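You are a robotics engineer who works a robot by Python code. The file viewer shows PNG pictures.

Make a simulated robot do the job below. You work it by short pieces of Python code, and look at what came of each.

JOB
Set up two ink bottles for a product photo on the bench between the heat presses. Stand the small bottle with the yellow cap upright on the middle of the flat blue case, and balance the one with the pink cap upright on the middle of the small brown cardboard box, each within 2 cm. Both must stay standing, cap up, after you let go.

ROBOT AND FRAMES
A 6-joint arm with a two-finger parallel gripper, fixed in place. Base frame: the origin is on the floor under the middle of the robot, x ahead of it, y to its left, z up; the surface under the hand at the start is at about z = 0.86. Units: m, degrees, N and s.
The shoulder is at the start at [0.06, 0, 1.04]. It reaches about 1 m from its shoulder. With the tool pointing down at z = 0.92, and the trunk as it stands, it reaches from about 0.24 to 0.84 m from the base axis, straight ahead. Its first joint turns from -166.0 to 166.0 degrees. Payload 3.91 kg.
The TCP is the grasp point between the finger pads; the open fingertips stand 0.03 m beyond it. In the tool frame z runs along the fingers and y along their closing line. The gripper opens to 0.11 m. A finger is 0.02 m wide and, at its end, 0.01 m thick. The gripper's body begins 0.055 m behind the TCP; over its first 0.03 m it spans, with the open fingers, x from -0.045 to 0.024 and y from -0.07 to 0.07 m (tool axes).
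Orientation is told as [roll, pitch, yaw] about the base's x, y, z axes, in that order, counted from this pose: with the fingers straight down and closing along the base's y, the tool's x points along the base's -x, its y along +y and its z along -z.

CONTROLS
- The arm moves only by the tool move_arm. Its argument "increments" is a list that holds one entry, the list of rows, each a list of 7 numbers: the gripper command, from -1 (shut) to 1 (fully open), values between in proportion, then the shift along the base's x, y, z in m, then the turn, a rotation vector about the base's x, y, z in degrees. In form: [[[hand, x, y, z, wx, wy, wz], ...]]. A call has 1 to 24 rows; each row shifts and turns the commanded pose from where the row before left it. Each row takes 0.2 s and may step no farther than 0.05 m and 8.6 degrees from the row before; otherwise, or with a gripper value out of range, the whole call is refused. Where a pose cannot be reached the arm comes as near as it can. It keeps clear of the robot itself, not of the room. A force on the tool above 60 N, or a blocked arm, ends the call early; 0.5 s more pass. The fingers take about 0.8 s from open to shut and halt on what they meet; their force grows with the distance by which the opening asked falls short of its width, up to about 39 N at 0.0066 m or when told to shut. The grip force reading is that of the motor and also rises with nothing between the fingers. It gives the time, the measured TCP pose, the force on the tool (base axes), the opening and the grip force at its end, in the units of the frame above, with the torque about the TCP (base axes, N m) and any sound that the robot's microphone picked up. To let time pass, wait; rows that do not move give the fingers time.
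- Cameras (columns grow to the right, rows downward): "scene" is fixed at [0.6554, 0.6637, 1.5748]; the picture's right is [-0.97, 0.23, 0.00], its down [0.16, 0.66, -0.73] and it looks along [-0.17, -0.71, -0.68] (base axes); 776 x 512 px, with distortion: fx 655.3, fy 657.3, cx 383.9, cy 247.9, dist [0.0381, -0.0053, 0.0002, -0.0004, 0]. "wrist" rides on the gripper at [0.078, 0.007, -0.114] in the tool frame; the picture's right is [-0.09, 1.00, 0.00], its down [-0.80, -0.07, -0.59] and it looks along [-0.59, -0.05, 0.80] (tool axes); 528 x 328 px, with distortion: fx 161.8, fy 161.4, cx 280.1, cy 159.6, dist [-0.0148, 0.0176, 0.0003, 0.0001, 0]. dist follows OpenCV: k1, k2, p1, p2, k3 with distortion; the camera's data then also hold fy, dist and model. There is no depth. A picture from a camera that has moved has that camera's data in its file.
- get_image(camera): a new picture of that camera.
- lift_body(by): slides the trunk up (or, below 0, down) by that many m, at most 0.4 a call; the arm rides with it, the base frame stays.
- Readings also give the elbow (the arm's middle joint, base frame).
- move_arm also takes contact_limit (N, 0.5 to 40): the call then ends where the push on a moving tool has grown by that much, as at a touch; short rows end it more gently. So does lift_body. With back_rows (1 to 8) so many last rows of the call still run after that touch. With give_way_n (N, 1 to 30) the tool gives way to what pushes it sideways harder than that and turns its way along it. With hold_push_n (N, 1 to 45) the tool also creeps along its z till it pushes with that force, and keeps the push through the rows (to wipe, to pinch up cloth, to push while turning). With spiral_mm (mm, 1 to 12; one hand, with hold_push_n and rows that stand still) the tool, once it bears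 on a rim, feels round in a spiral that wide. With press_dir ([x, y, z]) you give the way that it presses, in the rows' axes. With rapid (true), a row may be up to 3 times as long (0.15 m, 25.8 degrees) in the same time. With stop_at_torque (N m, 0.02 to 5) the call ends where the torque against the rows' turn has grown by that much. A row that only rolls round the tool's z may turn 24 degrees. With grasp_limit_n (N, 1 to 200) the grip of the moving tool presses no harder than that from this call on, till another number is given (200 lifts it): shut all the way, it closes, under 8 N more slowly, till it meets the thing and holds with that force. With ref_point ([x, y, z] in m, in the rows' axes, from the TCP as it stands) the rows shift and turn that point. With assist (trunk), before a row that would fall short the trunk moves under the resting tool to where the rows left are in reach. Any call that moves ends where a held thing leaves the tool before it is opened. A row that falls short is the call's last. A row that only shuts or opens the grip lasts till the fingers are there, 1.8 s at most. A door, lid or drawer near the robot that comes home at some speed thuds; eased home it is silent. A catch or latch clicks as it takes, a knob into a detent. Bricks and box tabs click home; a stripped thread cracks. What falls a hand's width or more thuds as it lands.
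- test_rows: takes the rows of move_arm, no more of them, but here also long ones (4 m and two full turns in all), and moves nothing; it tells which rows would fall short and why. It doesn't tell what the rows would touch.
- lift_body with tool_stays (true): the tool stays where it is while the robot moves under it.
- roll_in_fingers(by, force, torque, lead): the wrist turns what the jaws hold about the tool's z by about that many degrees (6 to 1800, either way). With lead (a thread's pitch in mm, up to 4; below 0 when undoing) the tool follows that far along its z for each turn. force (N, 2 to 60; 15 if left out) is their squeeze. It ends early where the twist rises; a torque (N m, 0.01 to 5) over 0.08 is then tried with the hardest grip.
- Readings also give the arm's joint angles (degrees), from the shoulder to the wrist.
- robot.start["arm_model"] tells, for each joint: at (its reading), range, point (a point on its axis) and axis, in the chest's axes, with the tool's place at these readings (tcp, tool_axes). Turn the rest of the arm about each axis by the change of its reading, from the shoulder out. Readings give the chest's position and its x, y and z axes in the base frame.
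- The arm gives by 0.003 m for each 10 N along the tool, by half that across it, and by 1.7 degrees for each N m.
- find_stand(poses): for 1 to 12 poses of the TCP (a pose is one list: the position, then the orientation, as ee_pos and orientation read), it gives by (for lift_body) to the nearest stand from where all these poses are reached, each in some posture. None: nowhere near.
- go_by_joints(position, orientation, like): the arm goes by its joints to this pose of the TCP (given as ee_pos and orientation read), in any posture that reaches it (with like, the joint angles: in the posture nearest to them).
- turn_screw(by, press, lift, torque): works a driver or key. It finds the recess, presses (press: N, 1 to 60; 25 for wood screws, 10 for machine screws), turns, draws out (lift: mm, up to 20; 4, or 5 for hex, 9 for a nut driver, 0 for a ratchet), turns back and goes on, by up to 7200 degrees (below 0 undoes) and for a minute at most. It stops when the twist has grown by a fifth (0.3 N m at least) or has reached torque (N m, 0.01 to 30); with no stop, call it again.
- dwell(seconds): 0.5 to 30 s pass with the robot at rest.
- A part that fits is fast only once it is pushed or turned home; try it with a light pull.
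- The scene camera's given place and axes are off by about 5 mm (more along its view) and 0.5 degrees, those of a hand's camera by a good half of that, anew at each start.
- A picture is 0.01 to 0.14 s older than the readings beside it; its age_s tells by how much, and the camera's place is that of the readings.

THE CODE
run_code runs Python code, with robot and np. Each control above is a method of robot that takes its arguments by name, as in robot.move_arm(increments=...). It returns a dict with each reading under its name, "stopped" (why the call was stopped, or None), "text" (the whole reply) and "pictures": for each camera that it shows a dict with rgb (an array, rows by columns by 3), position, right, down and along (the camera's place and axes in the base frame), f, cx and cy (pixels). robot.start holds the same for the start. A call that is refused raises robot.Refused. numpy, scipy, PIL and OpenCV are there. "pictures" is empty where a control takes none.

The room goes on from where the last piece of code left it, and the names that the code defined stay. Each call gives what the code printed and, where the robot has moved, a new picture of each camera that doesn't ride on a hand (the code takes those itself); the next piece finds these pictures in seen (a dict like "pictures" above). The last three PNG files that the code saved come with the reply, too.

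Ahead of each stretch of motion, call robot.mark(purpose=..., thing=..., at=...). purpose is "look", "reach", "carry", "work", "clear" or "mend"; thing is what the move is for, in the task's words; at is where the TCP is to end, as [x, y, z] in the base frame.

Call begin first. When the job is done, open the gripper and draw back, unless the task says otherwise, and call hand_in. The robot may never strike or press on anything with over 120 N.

Request:
begin()

```text
The code runs in /workdir/runs/start0.
clock: 0.0
ee_pos: [0.4357, -0.05, 1.2127]
orientation: [0.0, 0.0, 0.0]
contact_force: [1.2, 0.6, 0.0]
wrist_torque: [0.03, 0.01, -0.03]
width: 0.11
grasp_force: 0.1
joint angles: [-2.5, 8.4, 0.0, 82.2, 0.0, 89.4, 2.5]
elbow: [0.0762, -0.0016, 1.4738]
trunk travel left (down, up): [-0.455, 0.085]
chest position: [0.0007, -0.0001, 1.038]
chest axes: [[1.0, 0.0002, -0.0004], [-0.0002, 1.0, 0.0], [0.0004, 0.0, 1.0]]
at 0 s; pictures: scene
```

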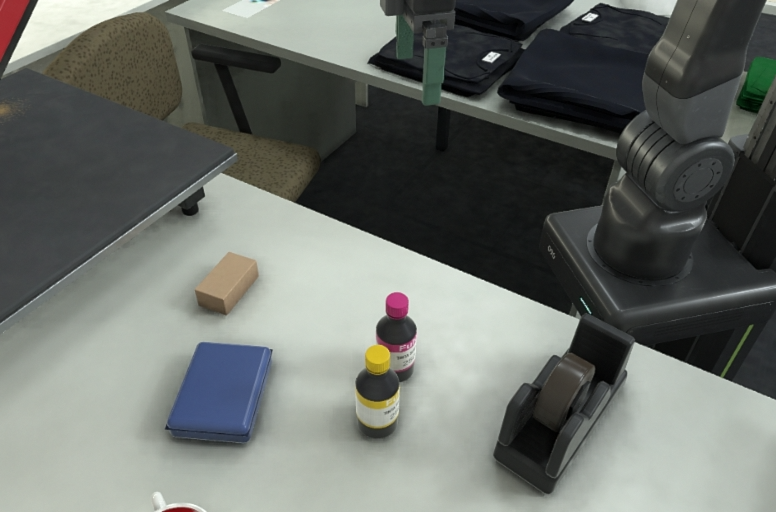

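```python
import numpy as np, cv2
from PIL import Image
print(robot.start.keys())
print(robot.start['text'])
print(robot.start['arm_model'])
S0=robot.get_image(camera='scene'); W0=robot.get_image(camera='wrist')
print(S0['text'],W0['text'])
s0=S0['pictures']['scene']; w0=W0['pictures']['wrist']
for p in (s0,w0):
    print({k:v for k,v in p.items() if k!='rgb'})
def save(p,name,crop=None,k=2):
    im=p['rgb']
    if crop: 
        x0,y0,x1,y1=crop; im=im[y0:y1,x0:x1]
    im=cv2.resize(np.ascontiguousarray(im),None,fx=k,fy=k,interpolation=cv2.INTER_CUBIC)
    Image.fromarray(im).save(name)
save(w0,'w0.png',k=3)
save(s0,'s0a.png',(150,230,310,460),5)
save(s0,'s0b.png',(320,270,460,460),6)
```

```text
dict_keys(['stopped', 'text', 'clock', 'ee_pos', 'orientation', 'contact_force', 'wrist_torque', 'width', 'grasp_force', 'joint angles', 'elbow', 'trunk travel left (down, up)', 'chest position', 'chest axes', 'pictures', 'arm_model'])
clock: 0.0
ee_pos: [0.4357, -0.05, 1.2127]
orientation: [0.0, 0.0, 0.0]
contact_force: [1.2, 0.6, 0.0]
wrist_torque: [0.03, 0.01, -0.03]
width: 0.11
grasp_force: 0.1
joint angles: [-2.5, 8.4, 0.0, 82.2, 0.0, 89.4, 2.5]
elbow: [0.0762, -0.0016, 1.4738]
trunk travel left (down, up): [-0.455, 0.085]
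chest position: [0.0007, -0.0001, 1.038]
chest axes: [[1.0, 0.0002, -0.0004], [-0.0002, 1.0, 0.0], [0.0004, 0.0, 1.0]]
{'at': [-2.49, 8.38, 0.0, 82.17, 0.0, 89.45, 2.48], 'range': [[-164.0, 164.0], [-84.0, 118.0], [0.0, 0.0], [2.0, 152.0], [-164.0, 164.0], [-115.0, 115.0], [-172.0, 172.0]], 'point': [[0.0597, 0.0, -0.1799], [0.0596, 0.0, 0.0001], [0.0783, 0.0009, 0.1278], [0.0726, 0.0006, 0.4328], [0.1872, 0.0056, 0.3818], [0.4346, -0.0488, 0.3795], [0.4347, -0.0488, 0.3095]], 'axis': [[0.0004, 0.0, -1.0], [-0.0435, 0.9991, -0.0001], [0.0, 0.0, 0.0], [-0.0435, 0.9991, -0.0001], [0.999, 0.0435, -0.0093], [-0.0435, 0.9991, -0.0001], [0.0004, -0.0001, -1.0]], 'slides': [False, False, False, False, False, False, False], 'tcp': [0.4347, -0.0488, 0.1745], 'tool_axes': [[-1.0, -0.0002, -0.0004], [-0.0002, 1.0, -0.0001], [0.0004, -0.0001, -1.0]]}
taken taken
{'position': array([0.6554, 0.6637, 1.5748]), 'right': array([-0.9723,  0.2337,  0.    ]), 'down': array([ 0.1593,  0.6625, -0.7319]), 'along': array([-0.1711, -0.7116, -0.6814]), 'f': 655.3, 'cx': 383.9, 'cy': 247.9, 'fy': 657.3, 'dist': array([ 0.0381, -0.0053,  0.0002, -0.0004,  0.    ]), 'model': 'radial', 'age_s': 0.119}
{'position': array([ 0.3577, -0.0427,  1.3265]), 'right': array([ 8.720e-02,  9.962e-01, -9.000e-04]), 'down': array([ 0.8013, -0.0695,  0.5942]), 'along': array([ 0.5918, -0.0526, -0.8043]), 'f': 161.8, 'cx': 280.1, 'cy': 159.6, 'fy': 161.4, 'dist': array([-0.0148,  0.0176,  0.0003,  0.0001,  0.    ]), 'model': 'radial', 'age_s': 0.035}
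at 0 s; pictures: w0.png, s0a.png, s0b.png
```

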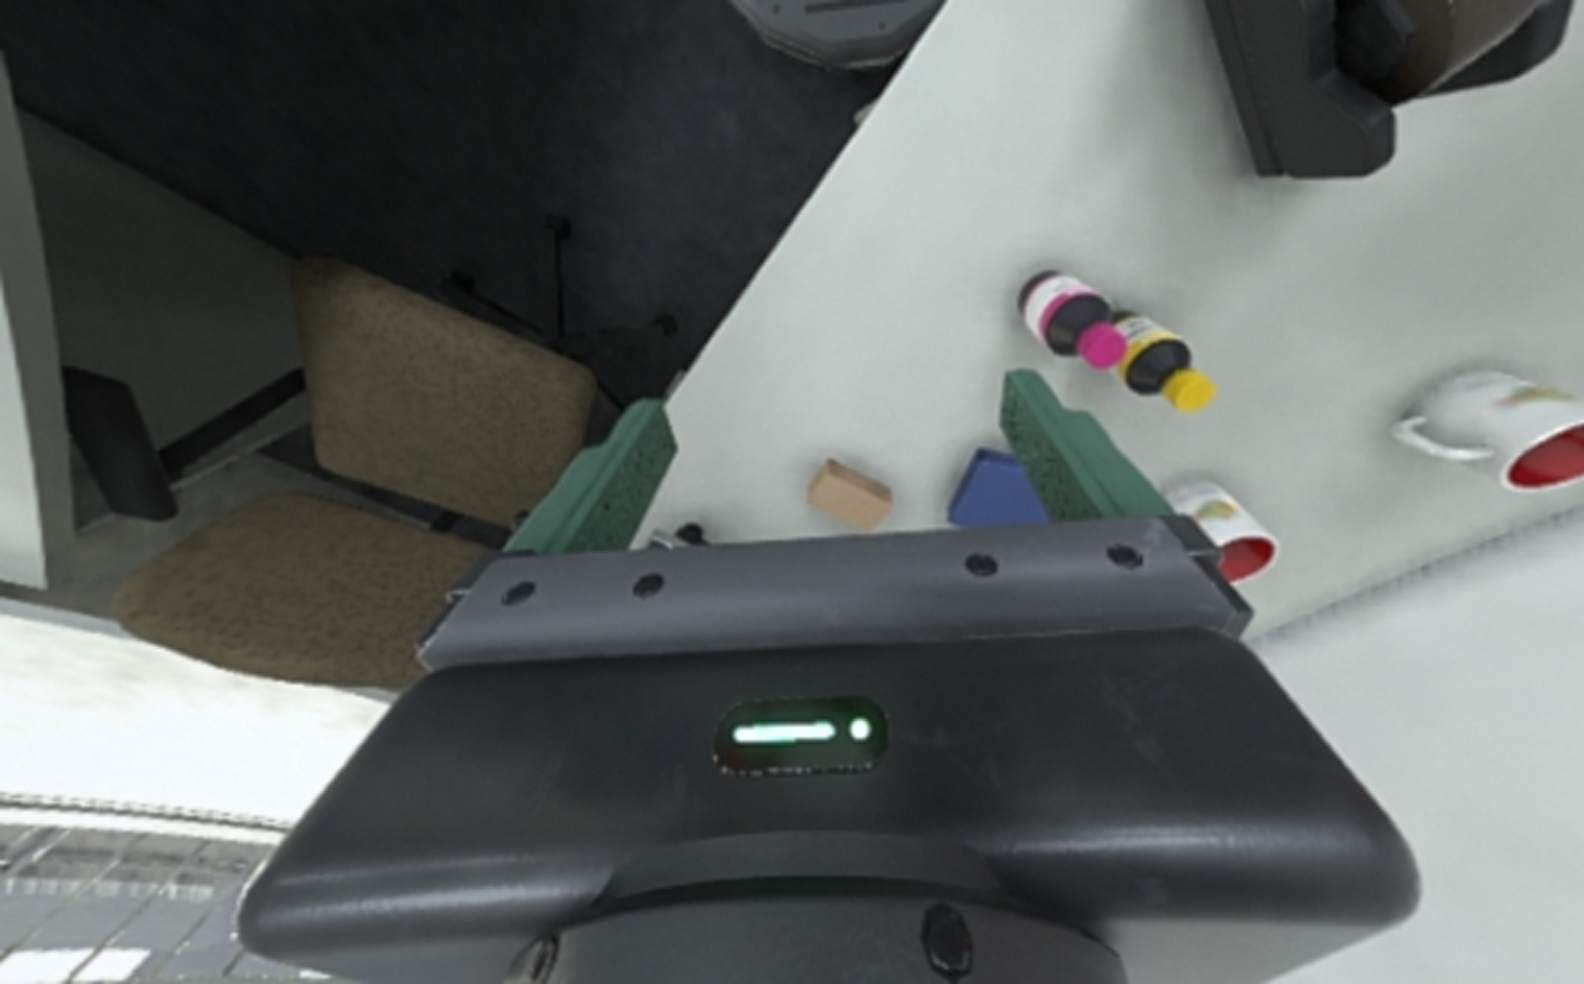

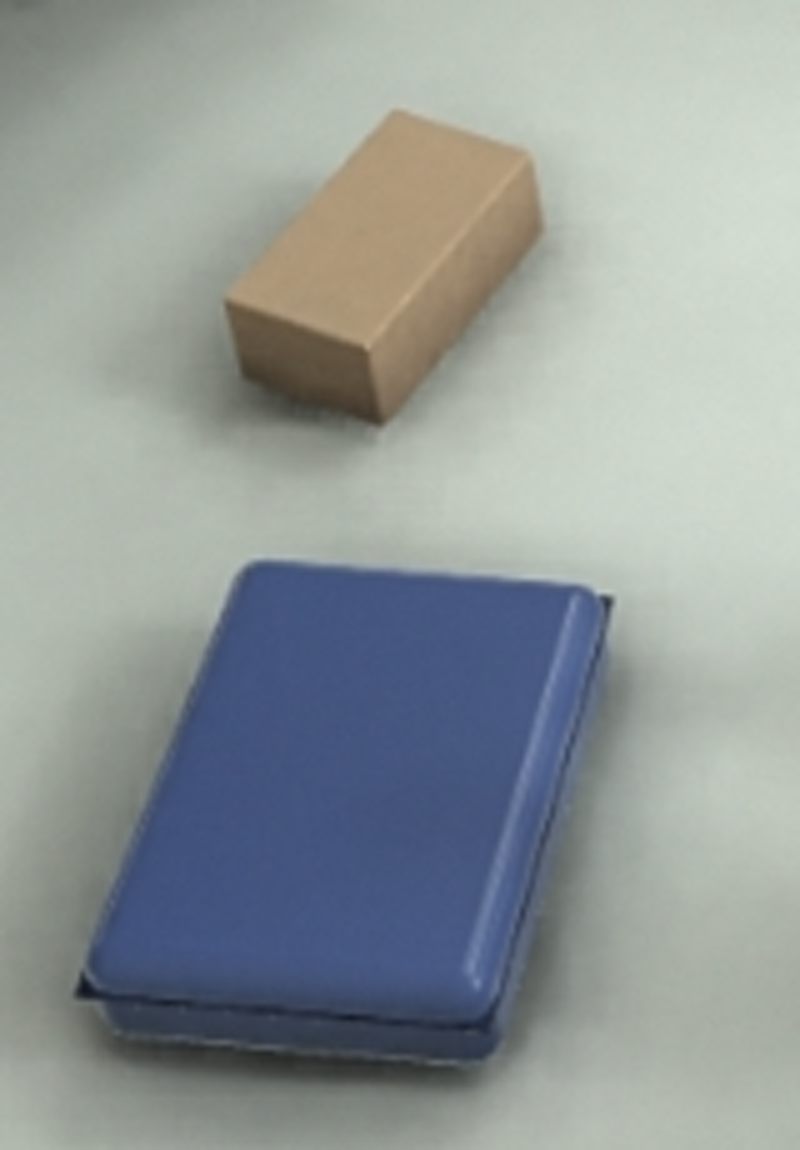

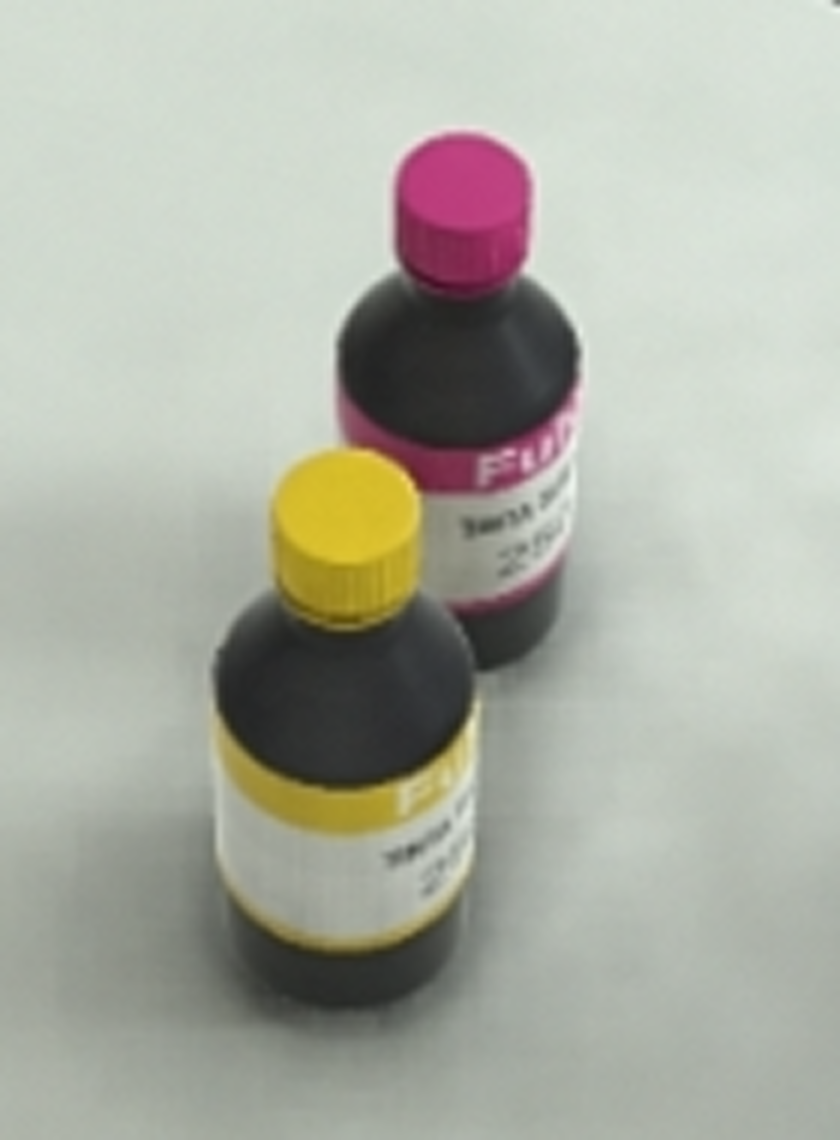

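```python
def K(p): return np.array([[p['f'],0,p['cx']],[0,p['fy'],p['cy']],[0,0,1.]])
def Rm(p): return np.array([p['right'],p['down'],p['along']],float)
def ray(p,uv):
    n=cv2.undistortPoints(np.array([[uv]],float),K(p),np.array(p['dist'],float))[0,0]
    d=Rm(p).T@np.array([n[0],n[1],1]); return np.array(p['position'],float),d/np.linalg.norm(d)
def onz(p,uv,z):
    o,d=ray(p,uv); return o+d*(z-o[2])/d[2]
def proj(p,P):
    P=np.atleast_2d(P).astype(float); c=(P-p['position'])@Rm(p).T
    return cv2.projectPoints(c,np.zeros(3),np.zeros(3),K(p),np.array(p['dist'],float))[0][:,0]
def tri(obs):
    A=np.zeros((3,3));b=np.zeros(3);rs=[ray(p,uv) for p,uv in obs]
    for o,d in rs:
        M=np.eye(3)-np.outer(d,d);A+=M;b+=M@o
    X=np.linalg.solve(A,b)
    return X,[float(np.linalg.norm(np.cross(X-o,d))) for o,d in rs]
def uc(u,v,x0,y0,k): return (x0+(u+.5)/k-.5,y0+(v+.5)/k-.5)
np.set_printoptions(precision=4,suppress=True)
a=lambda u,v:uc(u,v,150,230,5); b=lambda u,v:uc(u,v,320,270,6); w=lambda u,v:uc(u,v,0,0,3)
print('pink',tri([(s0,b(463,181)),(w0,w(1106,349))]))
print('yel',tri([(s0,b(346,504)),(w0,w(1194,393))]))
save(w0,'w0a.png',(260,140,360,190),12)
save(w0,'w0b.png',(330,80,420,145),12)
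for z in (0.86,):
    print('box bottoms',[onz(s0,a(*q),z) for q in [(245,378),(382,425),(545,228)]])
    print('yellow base front',onz(s0,b(345,1008),z))
    print('pink base front',onz(s0,b(465,672),z))
    print('case',[onz(s0,a(*q),z) for q in [(110,1035),(490,1063)]])
```

```text
pink (array([0.5108, 0.1392, 0.9813]), [0.0022943505209324, 0.0022943505209325646])
yel (array([0.5528, 0.215 , 0.9829]), [0.0024763291280961936, 0.002476329128096074])
box bottoms [array([ 0.7673, -0.0271,  0.86  ]), array([0.7298, 0.0007, 0.86  ]), array([ 0.6766, -0.0682,  0.86  ])]
yellow base front [0.5631 0.2442 0.86  ]
pink base front [0.5191 0.1708 0.86  ]
case [array([0.8056, 0.1835, 0.86  ]), array([0.7167, 0.2132, 0.86  ])]
at 0 s; pictures: w0a.png, w0b.png
```

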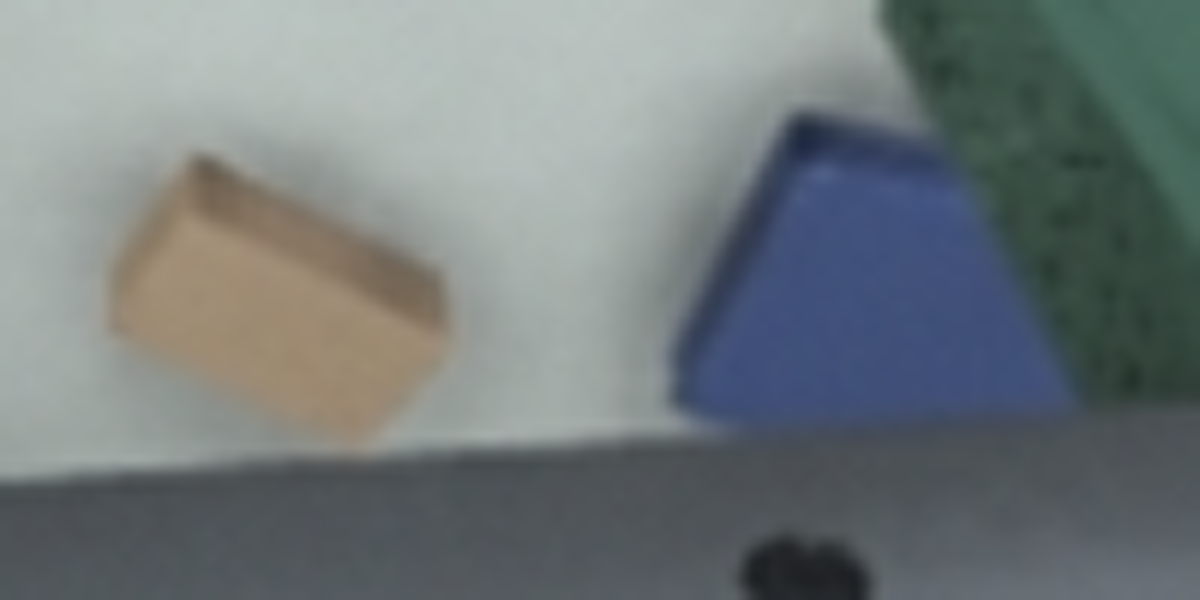

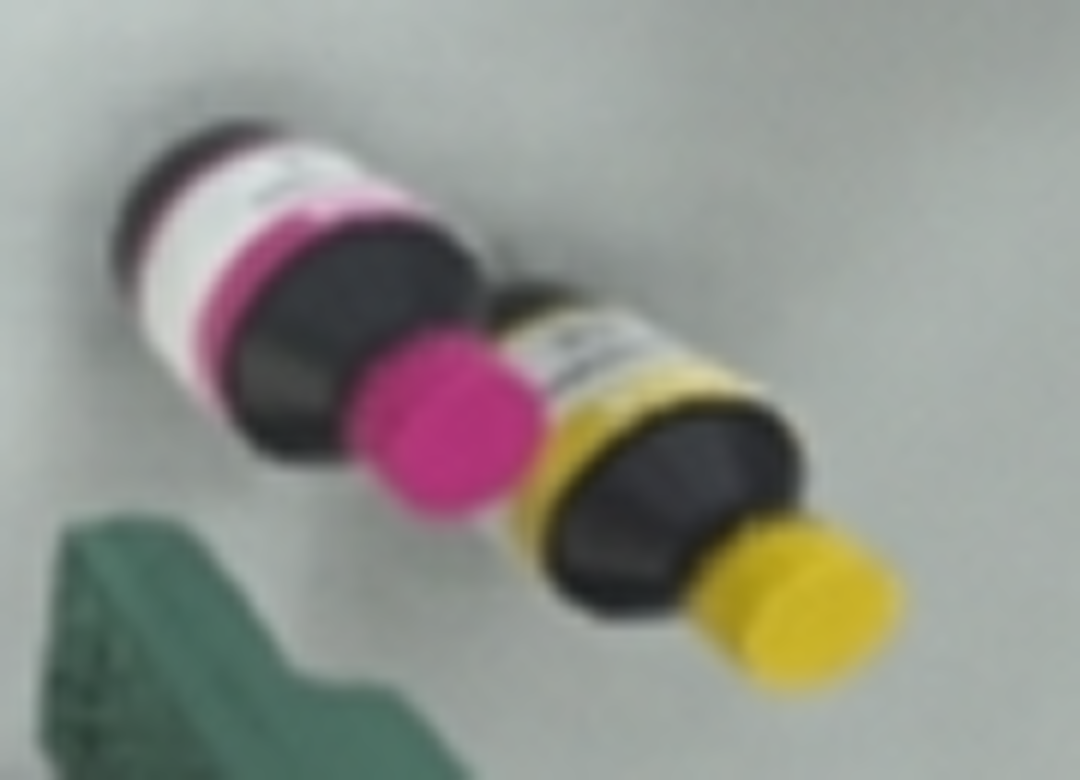

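```python
wa=lambda u,v:uc(u,v,260,140,12); wb=lambda u,v:uc(u,v,330,80,12)
print('pink',tri([(s0,b(463,181)),(w0,wb(474,446))]))
print('yel',tri([(s0,b(346,504)),(w0,wb(824,622))]))
prs=[((398,108),(108,330)),((528,152),(188,212)),((368,347),(455,338)),((225,300),(358,457)),((545,228),(198,150)),((382,425),(440,270))]
for q,r_ in prs: print(tri([(s0,a(*q)),(w0,wa(*r_))]))
for z in (0.885,0.89):
    c=np.array([onz(s0,a(*q),z) for q,_ in prs[:4]]);print(z,c,c.mean(0),np.linalg.norm(c-np.roll(c,1,0),axis=1))
for z in (0.875,0.885):
    c=np.array([onz(s0,a(*q),z) for q in [(243,556),(598,588),(490,1003),(82,975)]]);print(z,c,c.mean(0),np.linalg.norm(c-np.roll(c,1,0),axis=1))
print('seam corners',tri([(s0,a(614,596)),(w0,wa(790,122))]), [onz(s0,a(*q),0.872) for q in [(614,596),(74,996),(495,1030)]])
# sizes
for nm,l,r_,z in [('ycap',(272,510),(422,510),.982),('ybody',(214,680),(478,680),.935),('pcap',(394,185),(532,185),.982),('pbody',(337,355),(581,355),.935)]:
    A_,B_=onz(s0,b(*l),z),onz(s0,b(*r_),z);print(nm,np.linalg.norm(A_-B_),(A_+B_)/2)
print('press corner',[onz(s0,(236,155),z) for z in (0.92,0.95,1.0,1.05)],onz(s0,(190,212),0.86))
print('press edge',[onz(s0,(0,322),z) for z in (0.92,0.95,1.0,1.05)])
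print('mug',onz(s0,(180,510),0.955),onz(w0,w(1243,558),0.955),onz(w0,w(1560,455),0.955))
print('tape',[onz(s0,q,z) for q,z in [((495,457),.86),((548,493),.86),((627,375),.86)]])
```

```text
pink (array([0.5116, 0.1404, 0.9829]), [0.0019064598155765738, 0.0019064598155766885])
yel (array([0.5534, 0.2158, 0.9844]), [0.0019961784592154143, 0.0019961784592152838])
(array([ 0.7162, -0.1153,  0.8772]), [0.0014440337602769195, 0.0014440337602768907])
(array([ 0.6783, -0.0879,  0.8744]), [0.0003745867394078455, 0.00037458673940775686])
(array([ 0.7298, -0.0134,  0.8777]), [0.0003600798886387993, 0.00036007988863877175])
(array([ 0.7708, -0.0435,  0.8792]), [0.0024305152890347946, 0.002430515289034873])
(array([ 0.6775, -0.0855,  0.8436]), [0.0005701553511477727, 0.0005701553511475515])
(array([ 0.7312, -0.0152,  0.8423]), [0.0005375107711455531, 0.0005375107711455321])
0.885 [[ 0.7145 -0.1049  0.885 ]
 [ 0.6777 -0.0761  0.885 ]
 [ 0.7292 -0.0067  0.885 ]
 [ 0.768  -0.035   0.885 ]] [ 0.7224 -0.0557  0.885 ] [0.0881 0.0467 0.0865 0.048 ]
0.89 [[ 0.7141 -0.0993  0.89  ]
 [ 0.6775 -0.0708  0.89  ]
 [ 0.7287 -0.0019  0.89  ]
 [ 0.7672 -0.0299  0.89  ]] [ 0.7219 -0.0505  0.89  ] [0.0875 0.0464 0.0858 0.0476]
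0.875 [[0.7676 0.0532 0.875 ]
 [0.6755 0.0869 0.875 ]
 [0.7141 0.2065 0.875 ]
 [0.809  0.1753 0.875 ]] [0.7415 0.1305 0.875 ] [0.1289 0.0981 0.1257 0.0999]
0.885 [[0.7659 0.0619 0.885 ]
 [0.6752 0.0952 0.885 ]
 [0.7133 0.2131 0.885 ]
 [0.8068 0.1823 0.885 ]] [0.7403 0.1381 0.885 ] [0.1271 0.0967 0.1239 0.0985]
seam corners (array([0.6706, 0.0834, 0.8647]), [0.0015081750953786063, 0.0015081750953788366]) [array([0.6717, 0.0882, 0.872 ]), array([0.8114, 0.1786, 0.872 ]), array([0.7138, 0.2122, 0.872 ])]
ycap 0.028235888709223552 [0.5549 0.2143 0.982 ]
ybody 0.05157567242591925 [0.5564 0.2189 0.935 ]
pcap 0.02811386440394736 [0.5132 0.1396 0.982 ]
pbody 0.051439378839308325 [0.5147 0.1446 0.935 ]
press corner [array([ 0.684 , -0.3074,  0.92  ]), array([ 0.6827, -0.2629,  0.95  ]), array([ 0.6805, -0.1888,  1.    ]), array([ 0.6783, -0.1146,  1.05  ])] [ 0.7745 -0.2461  0.86  ]
press edge [array([1.0063, 0.0001, 0.92  ]), array([0.9902, 0.0305, 0.95  ]), array([0.9634, 0.0812, 1.    ]), array([0.9366, 0.1319, 1.05  ])]
mug [0.7776 0.3303 0.955 ] [0.7734 0.3563 0.955 ] [0.6583 0.5649 0.955 ]
tape [array([0.4325, 0.3017, 0.86  ]), array([0.3897, 0.3573, 0.86  ]), array([0.2215, 0.2305, 0.86  ])]
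at 0 s; pictures: none, as the robot has not moved
```

```python
from scipy.spatial.transform import Rotation as Rot
print('press corner',tri([(s0,(236,155)),(w0,w(655,538))]),'foot',tri([(s0,(190,208)),(w0,w(690,533))]))
R0=np.diag([-1.,1,-1])
def wcam(pos,yaw):
    Rz=Rot.from_euler('z',yaw,degrees=True).as_matrix(); p=dict(w0)
    p['position']=np.array(pos)+Rz@(w0['position']-np.array(robot.start['ee_pos']))
    for k in('right','down','along'):p[k]=Rz@w0[k]
    return p
case=np.array([[0.7676,0.0532,0.875],[0.6755,0.0869,0.875],[0.7141,0.2065,0.875],[0.809,0.1753,0.875]])
for pos in [(0.553,0.215,1.07),(0.54,0.19,1.10)]:
    p=wcam(pos,50);print(pos,proj(p,case)*3,proj(p,[[.723,-.064,.877],[.5534,.2158,.984],[.5116,.1404,.983]])*3)
print(robot.find_stand(poses=[[.553,.216,.94,0,0,50],[.741,.13,.96,0,0,50],[.741,.13,1.08,0,0,50],[.512,.14,.94,0,0,50],[.723,-.06,.97,0,0,50],[.723,-.06,1.10,0,0,50]])['text'])
print(robot.test_rows(increments=[[[.6,.117,.265,-.14,0,0,50],[.6,0,0,-.13,0,0,0],[.6,0,0,.06,0,0,0],[.6,.188,-.085,0,0,0,0],[.6,0,0,-.04,0,0,0],[.6,0,0,.12,0,0,0],[.6,-.23,.01,0,0,0,0],[.6,0,0,-.14,0,0,0],[.6,.21,-.2,.06,0,0,0],[.6,0,0,.12,0,0,0]]])['text'])
save(s0,'s0c.png',(370,0,480,120),8)
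print(proj(s0,[[.4357,.005,1.1827],[.4357,.015,1.1827],[.4357,-.105,1.1827]]))
```

```text
press corner (array([ 0.685 , -0.264 ,  0.9543]), [0.004761032752625506, 0.004761032752625468]) foot (array([ 0.7791, -0.2817,  0.8448]), [0.003719519635376608, 0.003719519635376562])
(0.553, 0.215, 1.07) [[433.3464 340.7983]
 [547.0911 274.7898]
 [678.2232 433.369 ]
 [577.8843 481.858 ]] [[186.4665 106.4909]
 [840.2848 350.694 ]
 [768.1312 108.3503]]
(0.54, 0.19, 1.1) [[491.1861 361.6085]
 [594.8325 304.8835]
 [704.7724 442.5019]
 [612.146  485.8626]] [[309.5602 174.7195]
 [856.9487 378.773 ]
 [803.31   192.106 ]]
by: 0.0
every row is in reach
[[434.5525  90.855 ]
 [437.0214  95.105 ]
 [410.0965  48.7077]]
at 0 s; pictures: scene, s0c.png
```

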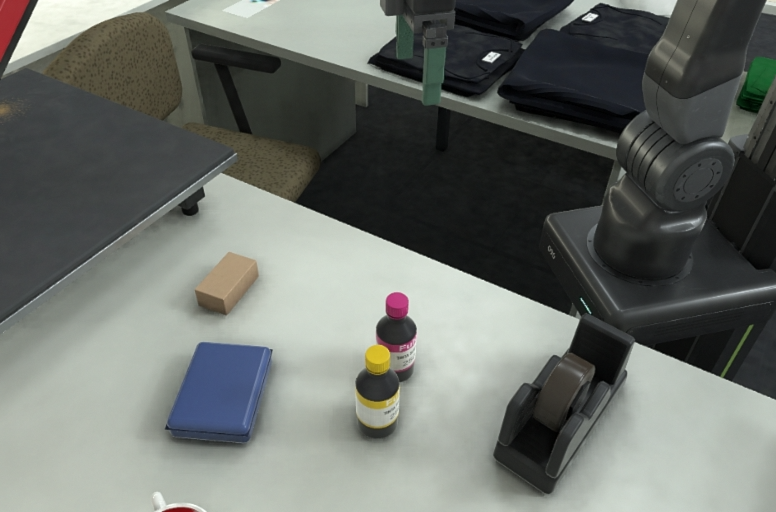

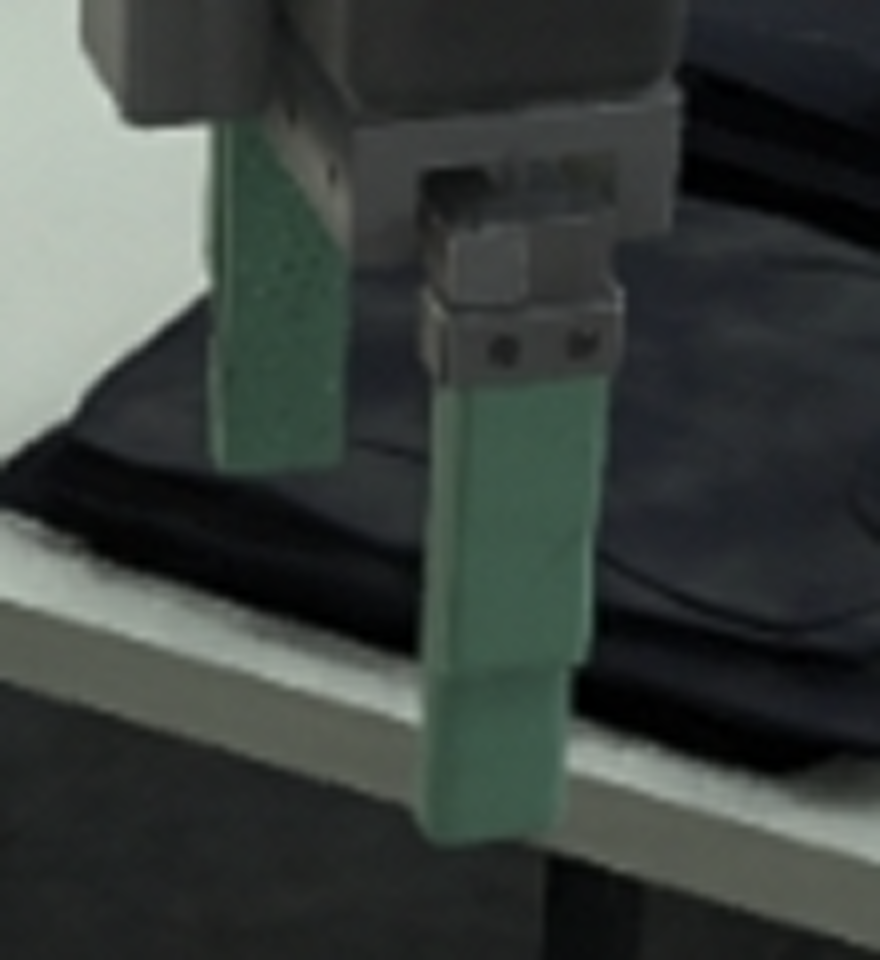

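```python
from scipy.optimize import least_squares
def adj_s(p,x):
    q=dict(p);R=Rot.from_rotvec(np.radians(x[3:6])).as_matrix()
    q['position']=p['position']+x[:3]
    for k in('right','down','along'):q[k]=R@p[k]
    return q
def adj_w(p,x):
    q=dict(p);M=Rm(p).T;R=Rot.from_rotvec(M@np.radians(x[3:6])).as_matrix()
    q['position']=p['position']+M@x[:3]
    for k in('right','down','along'):q[k]=R@p[k]
    return q
c_=lambda u,v:uc(u,v,370,0,8)
known=[('s',s0,c_(497,842),[.4357,.015,1.1827]),('s',s0,c_(283,470),[.4357,-.105,1.1827])]
pts={'pink':[('s',s0,b(463,181)),('w',w0,wb(474,446))],'yel':[('s',s0,b(346,504)),('w',w0,wb(824,622))]}
for i,(q,r_) in enumerate(prs): pts['box%d'%i]=[('s',s0,a(*q)),('w',w0,wa(*r_))]
def BA():
    names=list(pts);X0=np.concatenate([np.zeros(12)]+[tri([(p,uv) for _,p,uv in pts[n]])[0] for n in names])
    def cam(t,p,x): return adj_s(p,x[:6]) if t=='s' else adj_w(p,x[6:12])
    def f(x):
        r=[x[:3]/.005,x[3:6]/.5,x[6:9]/.003,x[9:12]/.3]
        for t,p,uv,P in known: r.append((proj(cam(t,p,x),P)[0]-uv)/1.2)
        for i,n in enumerate(names):
            for t,p,uv in pts[n]: r.append((proj(cam(t,p,x),x[12+3*i:15+3*i])[0]-uv)/.7)
        return np.concatenate(r)
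    o=least_squares(f,X0,x_scale='jac');x=o.x
    print('cost',o.cost,'scene',x[:6],'wrist',x[6:12])
    out={n:x[12+3*i:15+3*i] for i,n in enumerate(names)}
    for n in names:print(n,out[n])
    return x[:6],x[6:12],out
xs,xw,P=BA()
print(proj(w0,[[.4257,.005,1.1827],[.4457,.005,1.1827],[.4257,-.105,1.1827],[.4457,-.105,1.1827]])*3+1)
```

```text
cost 2.140302803562825 scene [-0.0025 -0.0009  0.0032 -0.4638  0.325  -0.2026] wrist [-0.0001  0.0004  0.0004 -0.0233 -0.0168  0.0279]
pink [0.506  0.1355 0.9928]
yel [0.5478 0.2099 0.9925]
box0 [ 0.7056 -0.1137  0.8925]
box1 [ 0.6688 -0.0871  0.89  ]
box2 [ 0.7205 -0.0152  0.8913]
box3 [ 0.7597 -0.0438  0.8919]
box4 [ 0.6678 -0.0846  0.8599]
box5 [ 0.7219 -0.0168  0.8568]
[[1010.4983  371.8649]
 [1003.5736  426.4298]
 [ 670.8704  398.9866]
 [ 687.5186  449.8417]]
at 0 s; pictures: none, as the robot has not moved
```

```python
from scipy.special import comb
cur={'pos':np.array(robot.start['ee_pos']),'yaw':0.,'g':1.}
gw=lambda wd:wd/0.11*2-1
def bez(C,n=400):
    C=np.array(C,float);m=len(C)-1;t=np.linspace(0,1,n)[:,None]
    return sum(comb(m,i)*t**i*(1-t)**(m-i)*C[i] for i in range(m+1))
def plan(ctrl,n,yaw=None,g=None):
    B=bez([cur['pos']]+list(ctrl));L=np.r_[0,np.cumsum(np.linalg.norm(np.diff(B,axis=0),axis=1))]
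    t=np.linspace(0,1,n+1);s=t*t*(3-2*t)
    Q=np.stack([np.interp(s*L[-1],L,B[:,i]) for i in range(3)],1)
    yaw=cur['yaw'] if yaw is None else yaw; g=cur['g'] if g is None else g
    rows=[[float(cur['g']+(g-cur['g'])*t[i+1]),*map(float,Q[i+1]-Q[i]),0.,0.,float((yaw-cur['yaw'])*(s[i+1]-s[i]))] for i in range(n)]
    return rows,Q,yaw,g
def go(ctrl,n,yaw=None,g=None,**kw):
    rows,Q,yaw,g=plan(ctrl,n,yaw,g)
    r=robot.move_arm(increments=[rows],**kw);print(r['text'])
    cur.update(pos=np.array(r['ee_pos']) if r['stopped'] else Q[-1],yaw=yaw,g=g);return r
T=[.548,.210,1.075]
robot.mark(purpose='reach',thing='bottle with the yellow cap',at=T)
cur['g']=gw(.088)
r1=go([[.548,.21,1.17],T],12,yaw=50)
w1=robot.get_image(camera='wrist')['pictures']['wrist'];s1=robot.get_image(camera='scene')['pictures']['scene']
save(w1,'w1.png',k=3);save(s1,'s1a.png',(310,210,450,350),8)
```

```text
clock: 3.5
ee_pos: [0.5479, 0.2113, 1.0775]
orientation: [0.1, 0.3, 49.7]
contact_force: [0.1, 0.0, 0.6]
wrist_torque: [0.0, 0.0, -0.03]
width: 0.0879
grasp_force: 0.1
joint angles: [-30.5, 33.1, 0.0, 72.5, -0.1, 74.6, -19.2]
elbow: [0.2227, 0.0982, 1.4277]
joints allow a turn about the tool's z of: [190.0, -150.0]
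trunk travel left (down, up): [-0.455, 0.085]
chest position: [0.0005, 0.0006, 1.04]
chest axes: [[1.0, 0.0, -0.001], [0.0, 1.0, -0.0008], [0.001, 0.0008, 1.0]]
at 3 s; pictures: scene, w1.png, s1a.png
```

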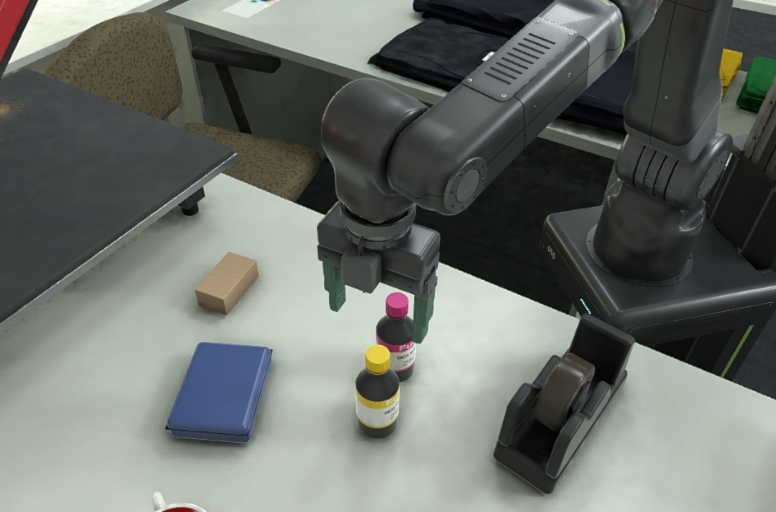

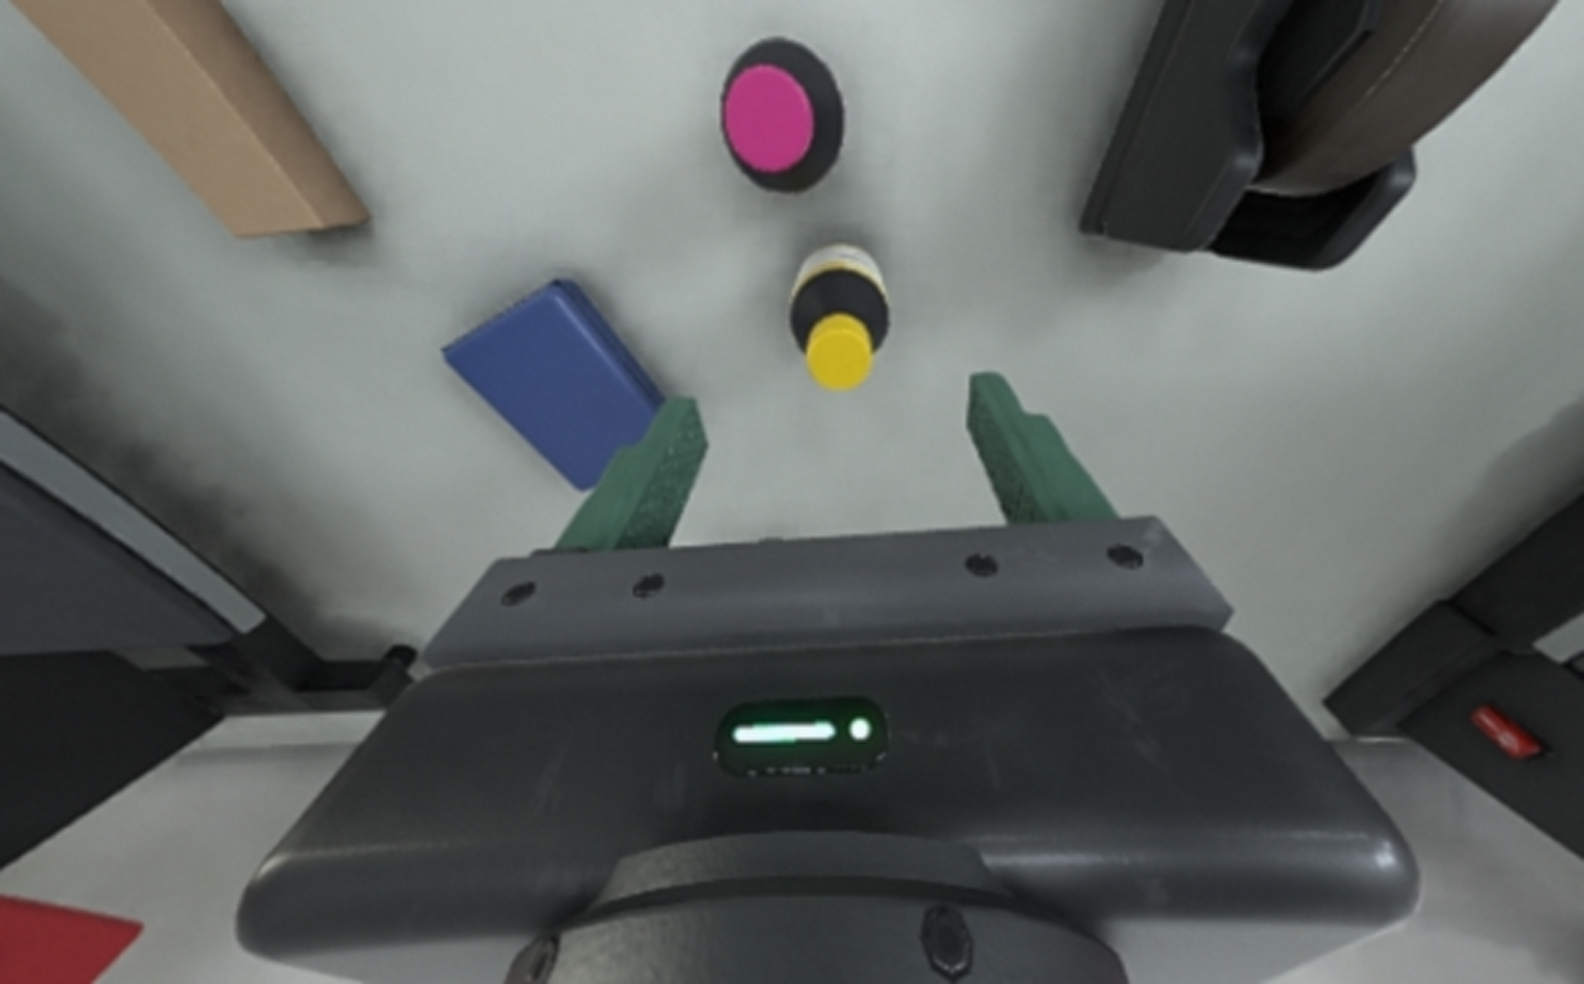

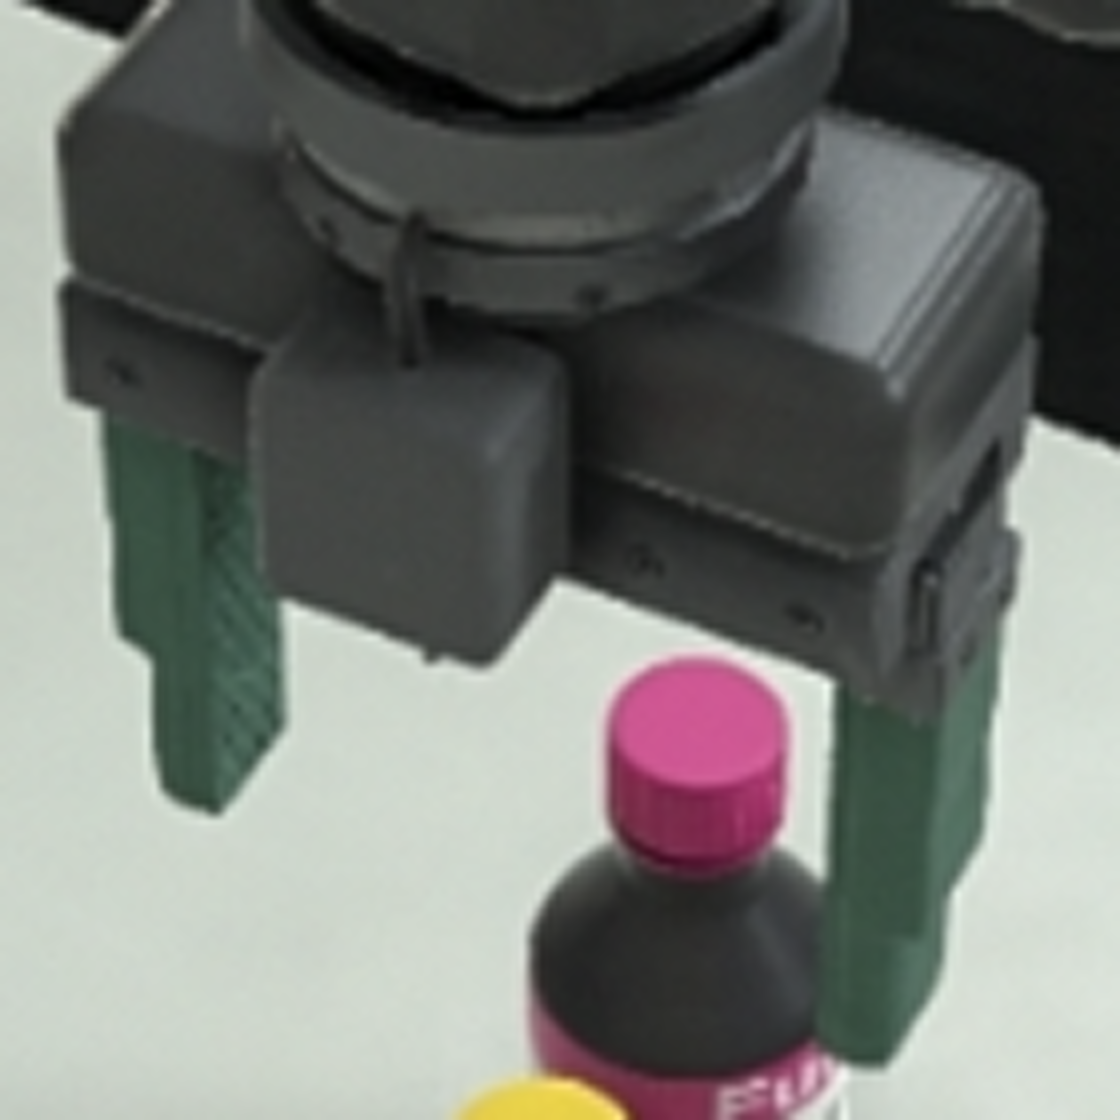

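```python
def toolpt(r,v):
    R=Rot.from_euler('xyz',r['orientation'],degrees=True).as_matrix()@R0
    return np.array(r['ee_pos'])+R@np.array(v)
d_=lambda u,v:uc(u,v,310,210,8)
for v in ([-.01,-.044,.03],[.01,-.044,.03],[-.01,.044,.03],[-.01,.054,.03]):
    print((proj(adj_s(s0,xs),toolpt(r1,v))[0]-[310,210]+.5)*8, proj(w1,toolpt(r1,v))[0]*3+1)
known+=[('s',s1,d_(253,772),toolpt(r1,[0,-.044,.03])),('w',w1,w(702,423),toolpt(r1,[0,-.044,.03])),('w',w1,w(968,400),toolpt(r1,[0,.044,.03]))]
pts['pink'].append(('w',w1,w(768,120)));pts['yel'].append(('w',w1,w(839.5,359)))
pts['box2'].append(('w',w1,w(326,229)));pts['box3'].append(('w',w1,w(237,237)));pts['box5'].append(('w',w1,w(370,218)))
pts['seamA']=[('s',s0,a(614,596)),('w',w1,w(557,278))]
xs,xw,P=BA()
sc=adj_s(s0,xs)
zc=P['seamA'][2]
print([onz(sc,a(*q),zc) for q in [(614,596),(74,996),(495,1030)]],[onz(adj_w(w1,xw),w(*q),zc) for q in [(557,278),(442,350),(582,491)]])
# bottle profile
for z in (0.86,0.88,0.92,0.93,0.94,0.95,0.97,0.99):
    c=P['yel'].copy();c[2]=z;u=sc['position']-c;u[2]=0;u/=np.linalg.norm(u)
    print(z,(proj(sc,c+u*.0255)[0]-[320,270]+.5)*6)
```

```text
[219.7997 838.8157] [718.1677 451.5969]
[291.8234 740.5871] [703.6902 400.5431]
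[ 811.7923 1068.2237] [971.7936 433.0854]
[ 882.3094 1095.6038] [1001.4601  430.9405]
cost 5.820602728852282 scene [-0.0025  0.003   0.0065 -0.3255  0.4145 -0.0311] wrist [ 0.0017  0.0018 -0.0012  0.0812  0.2102  0.1914]
pink [0.5061 0.1398 0.9942]
yel [0.5482 0.2144 0.9943]
box0 [ 0.7069 -0.11    0.8919]
box1 [ 0.6699 -0.0833  0.8897]
box2 [ 0.7216 -0.0089  0.8929]
box3 [ 0.761  -0.0397  0.8915]
box4 [ 0.6688 -0.0806  0.8596]
box5 [ 0.723  -0.0117  0.8578]
seamA [0.6637 0.0881 0.8827]
[array([0.6637, 0.0881, 0.8827]), array([0.803 , 0.1794, 0.8827]), array([0.7058, 0.2125, 0.8827])] [array([0.6635, 0.0882, 0.8827]), array([0.7596, 0.0554, 0.8827]), array([0.8046, 0.1769, 0.8827])]
0.86 [ 347.1185 1016.2944]
0.88 [347.0424 962.2811]
0.92 [346.8789 848.7108]
0.93 [346.8355 819.0918]
0.94 [346.7909 788.9559]
0.95 [346.7453 758.289 ]
0.97 [346.6503 695.304 ]
0.99 [346.5502 630.0134]
at 3 s; pictures: none, as the robot has not moved
```

```python
cur['pos']=np.array(r1['ee_pos'])
T=[.548,.214,.949]
robot.mark(purpose='reach',thing='bottle with the yellow cap',at=T)
r2=go([[.548,.214,1.03],T],7)
if not r2['stopped'] and np.linalg.norm(np.array(r2['ee_pos'])-T)<.005 and np.linalg.norm(r2['contact_force'])<4:
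    r3=robot.move_arm(increments=[[[-1,0,0,0,0,0,0]]*3],grasp_limit_n=22);cur['g']=-1;print(r3['text'])
w2=robot.get_image(camera='wrist')['pictures']['wrist'];save(w2,'w2.png',k=3)
```

```text
clock: 5.3
ee_pos: [0.5454, 0.2141, 0.9494]
orientation: [0.0, 0.3, 49.7]
contact_force: [0.1, -0.4, 0.8]
wrist_torque: [-0.02, 0.02, 0.0]
width: 0.0879
grasp_force: 0.1
joint angles: [-30.8, 42.1, 0.0, 80.9, -0.2, 57.1, -18.9]
elbow: [0.2744, 0.1298, 1.3896]
joints allow a turn about the tool's z of: [190.0, -150.0]
trunk travel left (down, up): [-0.455, 0.085]
chest position: [0.0006, 0.0007, 1.0399]
chest axes: [[1.0, 0.0001, -0.0011], [-0.0001, 1.0, -0.0009], [0.0011, 0.0009, 1.0]]
clock: 9.6
ee_pos: [0.5462, 0.2133, 0.9493]
orientation: [0.0, 0.2, 50.0]
contact_force: [0.1, 0.1, -0.6]
mean force: [-0.17, -0.06, 0.09]
wrist_torque: [0.0, 0.0, 0.0]
width: 0.0
grasp_force: 0.2
joint angles: [-30.7, 42.1, 0.0, 81.0, 0.0, 57.0, -19.3]
elbow: [0.2767, 0.1276, 1.39]
joints allow a turn about the tool's z of: [190.0, -150.0]
trunk travel left (down, up): [-0.455, 0.085]
chest position: [0.0007, 0.0007, 1.04]
chest axes: [[1.0, 0.0, -0.0012], [0.0, 1.0, -0.0009], [0.0012, 0.0009, 1.0]]
at 10 s; pictures: scene, w2.png
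```

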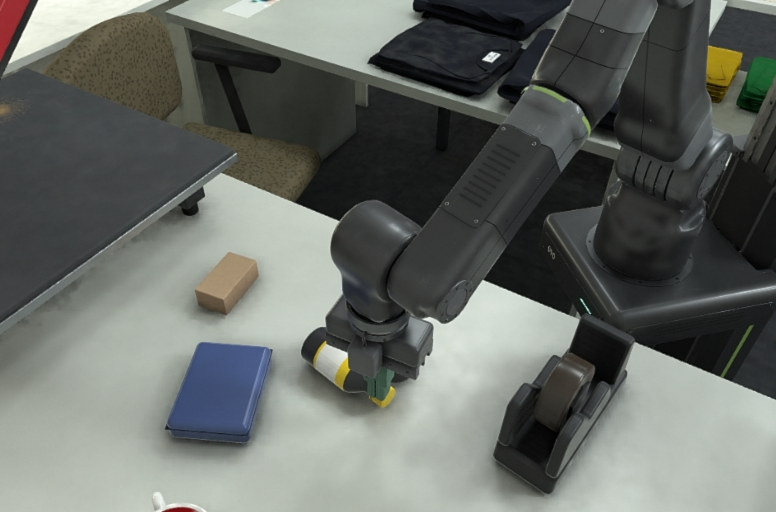

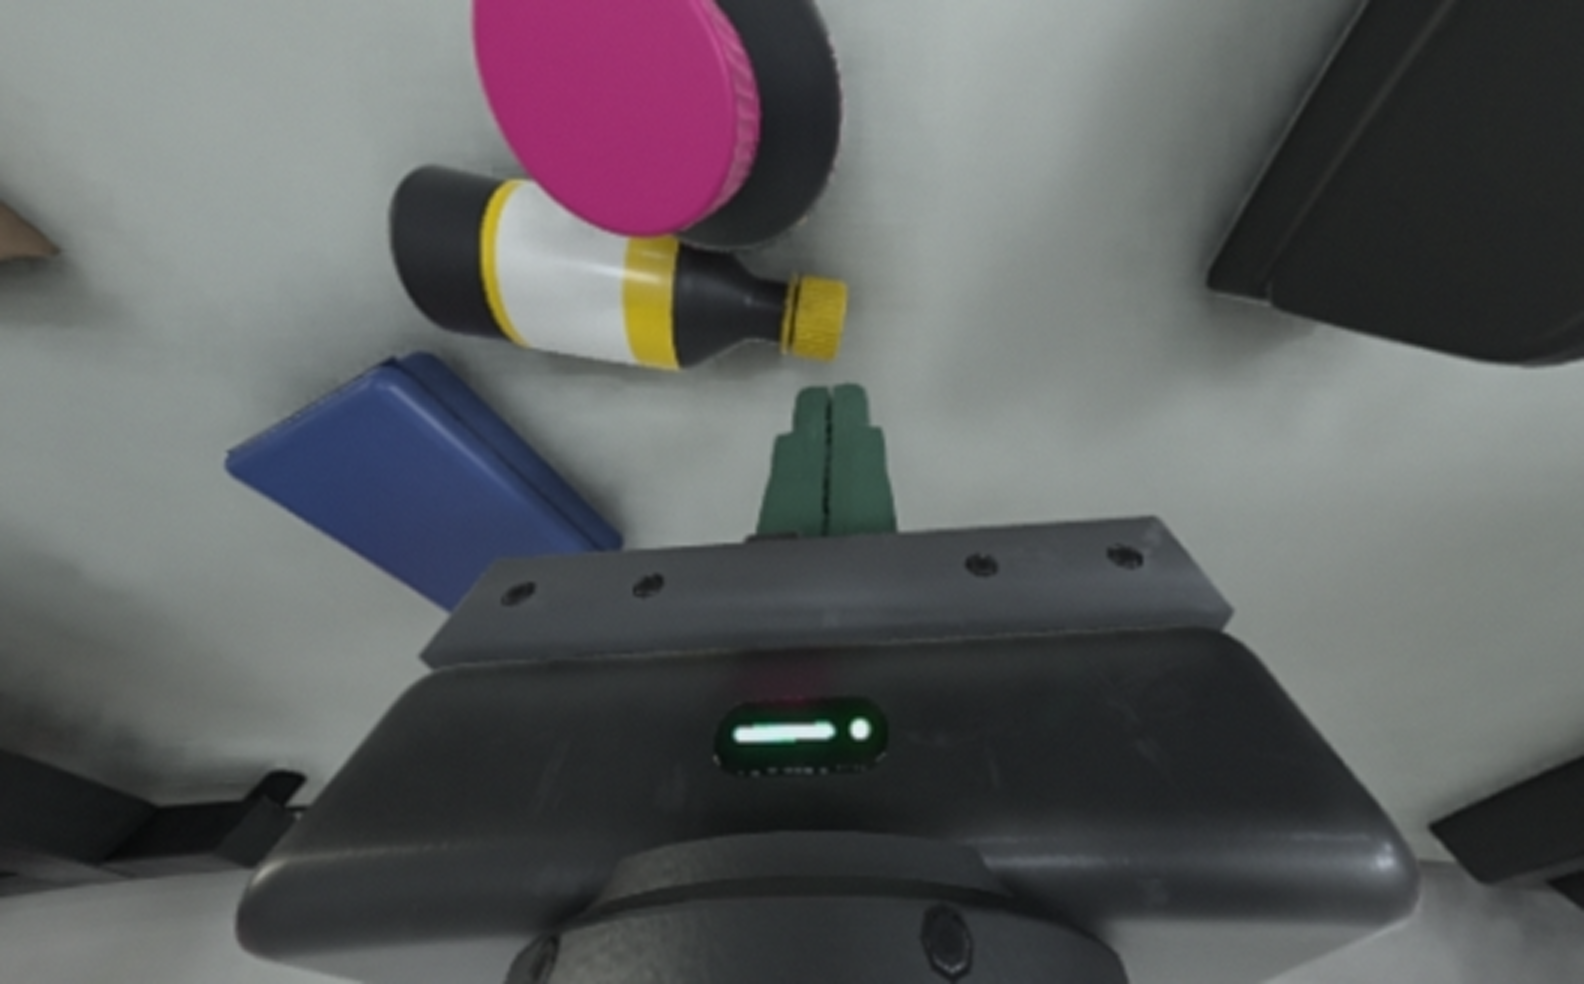

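```python
w3=robot.get_image(camera='wrist')['pictures']['wrist'];s3=robot.get_image(camera='scene')['pictures']['scene']
print(r2['stopped'],r3['stopped'],np.abs(w3['rgb'].astype(int)-w2['rgb']).mean())
save(w3,'w3.png',(110,0,310,140),7);save(s3,'s3.png',(280,290,450,430),7)
wc=adj_w(w3,xw)
zt=0.858;za=zt+.0255
for nm,q in [('capend',(842,320)),('label top-lo',(676,370)),('label bot hi',(512,180)),('label bot lo',(518,345)),('base',(420,245))]:print(nm,onz(wc,w(*q),za))
print(onz(sc,(389,401),za),onz(sc,(316,343),za))
th=np.linspace(0,2*np.pi,12,endpoint=False);circ=lambda c,r:np.array(c)+r*np.stack([np.cos(th),np.sin(th),0*th],1)
print(proj(wc,circ(P['pink'],.014))*3)
```

```text
None None 6.571284491254003
capend [0.5304 0.2016 0.8835]
label top-lo [0.5904 0.1692 0.8835]
label bot hi [0.5725 0.0969 0.8835]
label bot lo [0.6241 0.1208 0.8835]
base [0.6128 0.0832 0.8835]
[0.5309 0.2051 0.8835] [0.6052 0.0924 0.8835]
[[ 551.4779  199.1368]
 [ 610.9868  231.8017]
 [ 667.6964  231.7007]
 [ 712.3123  199.205 ]
 [ 735.0444  137.0839]
 [ 725.9891   53.3167]
 [ 679.2182  -34.5727]
 [ 601.7064  -96.8522]
 [ 520.885  -101.3201]
 [ 471.561   -42.629 ]
 [ 467.5547   48.2959]
 [ 499.3653  135.5345]]
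at 10 s; pictures: w3.png, s3.png
```

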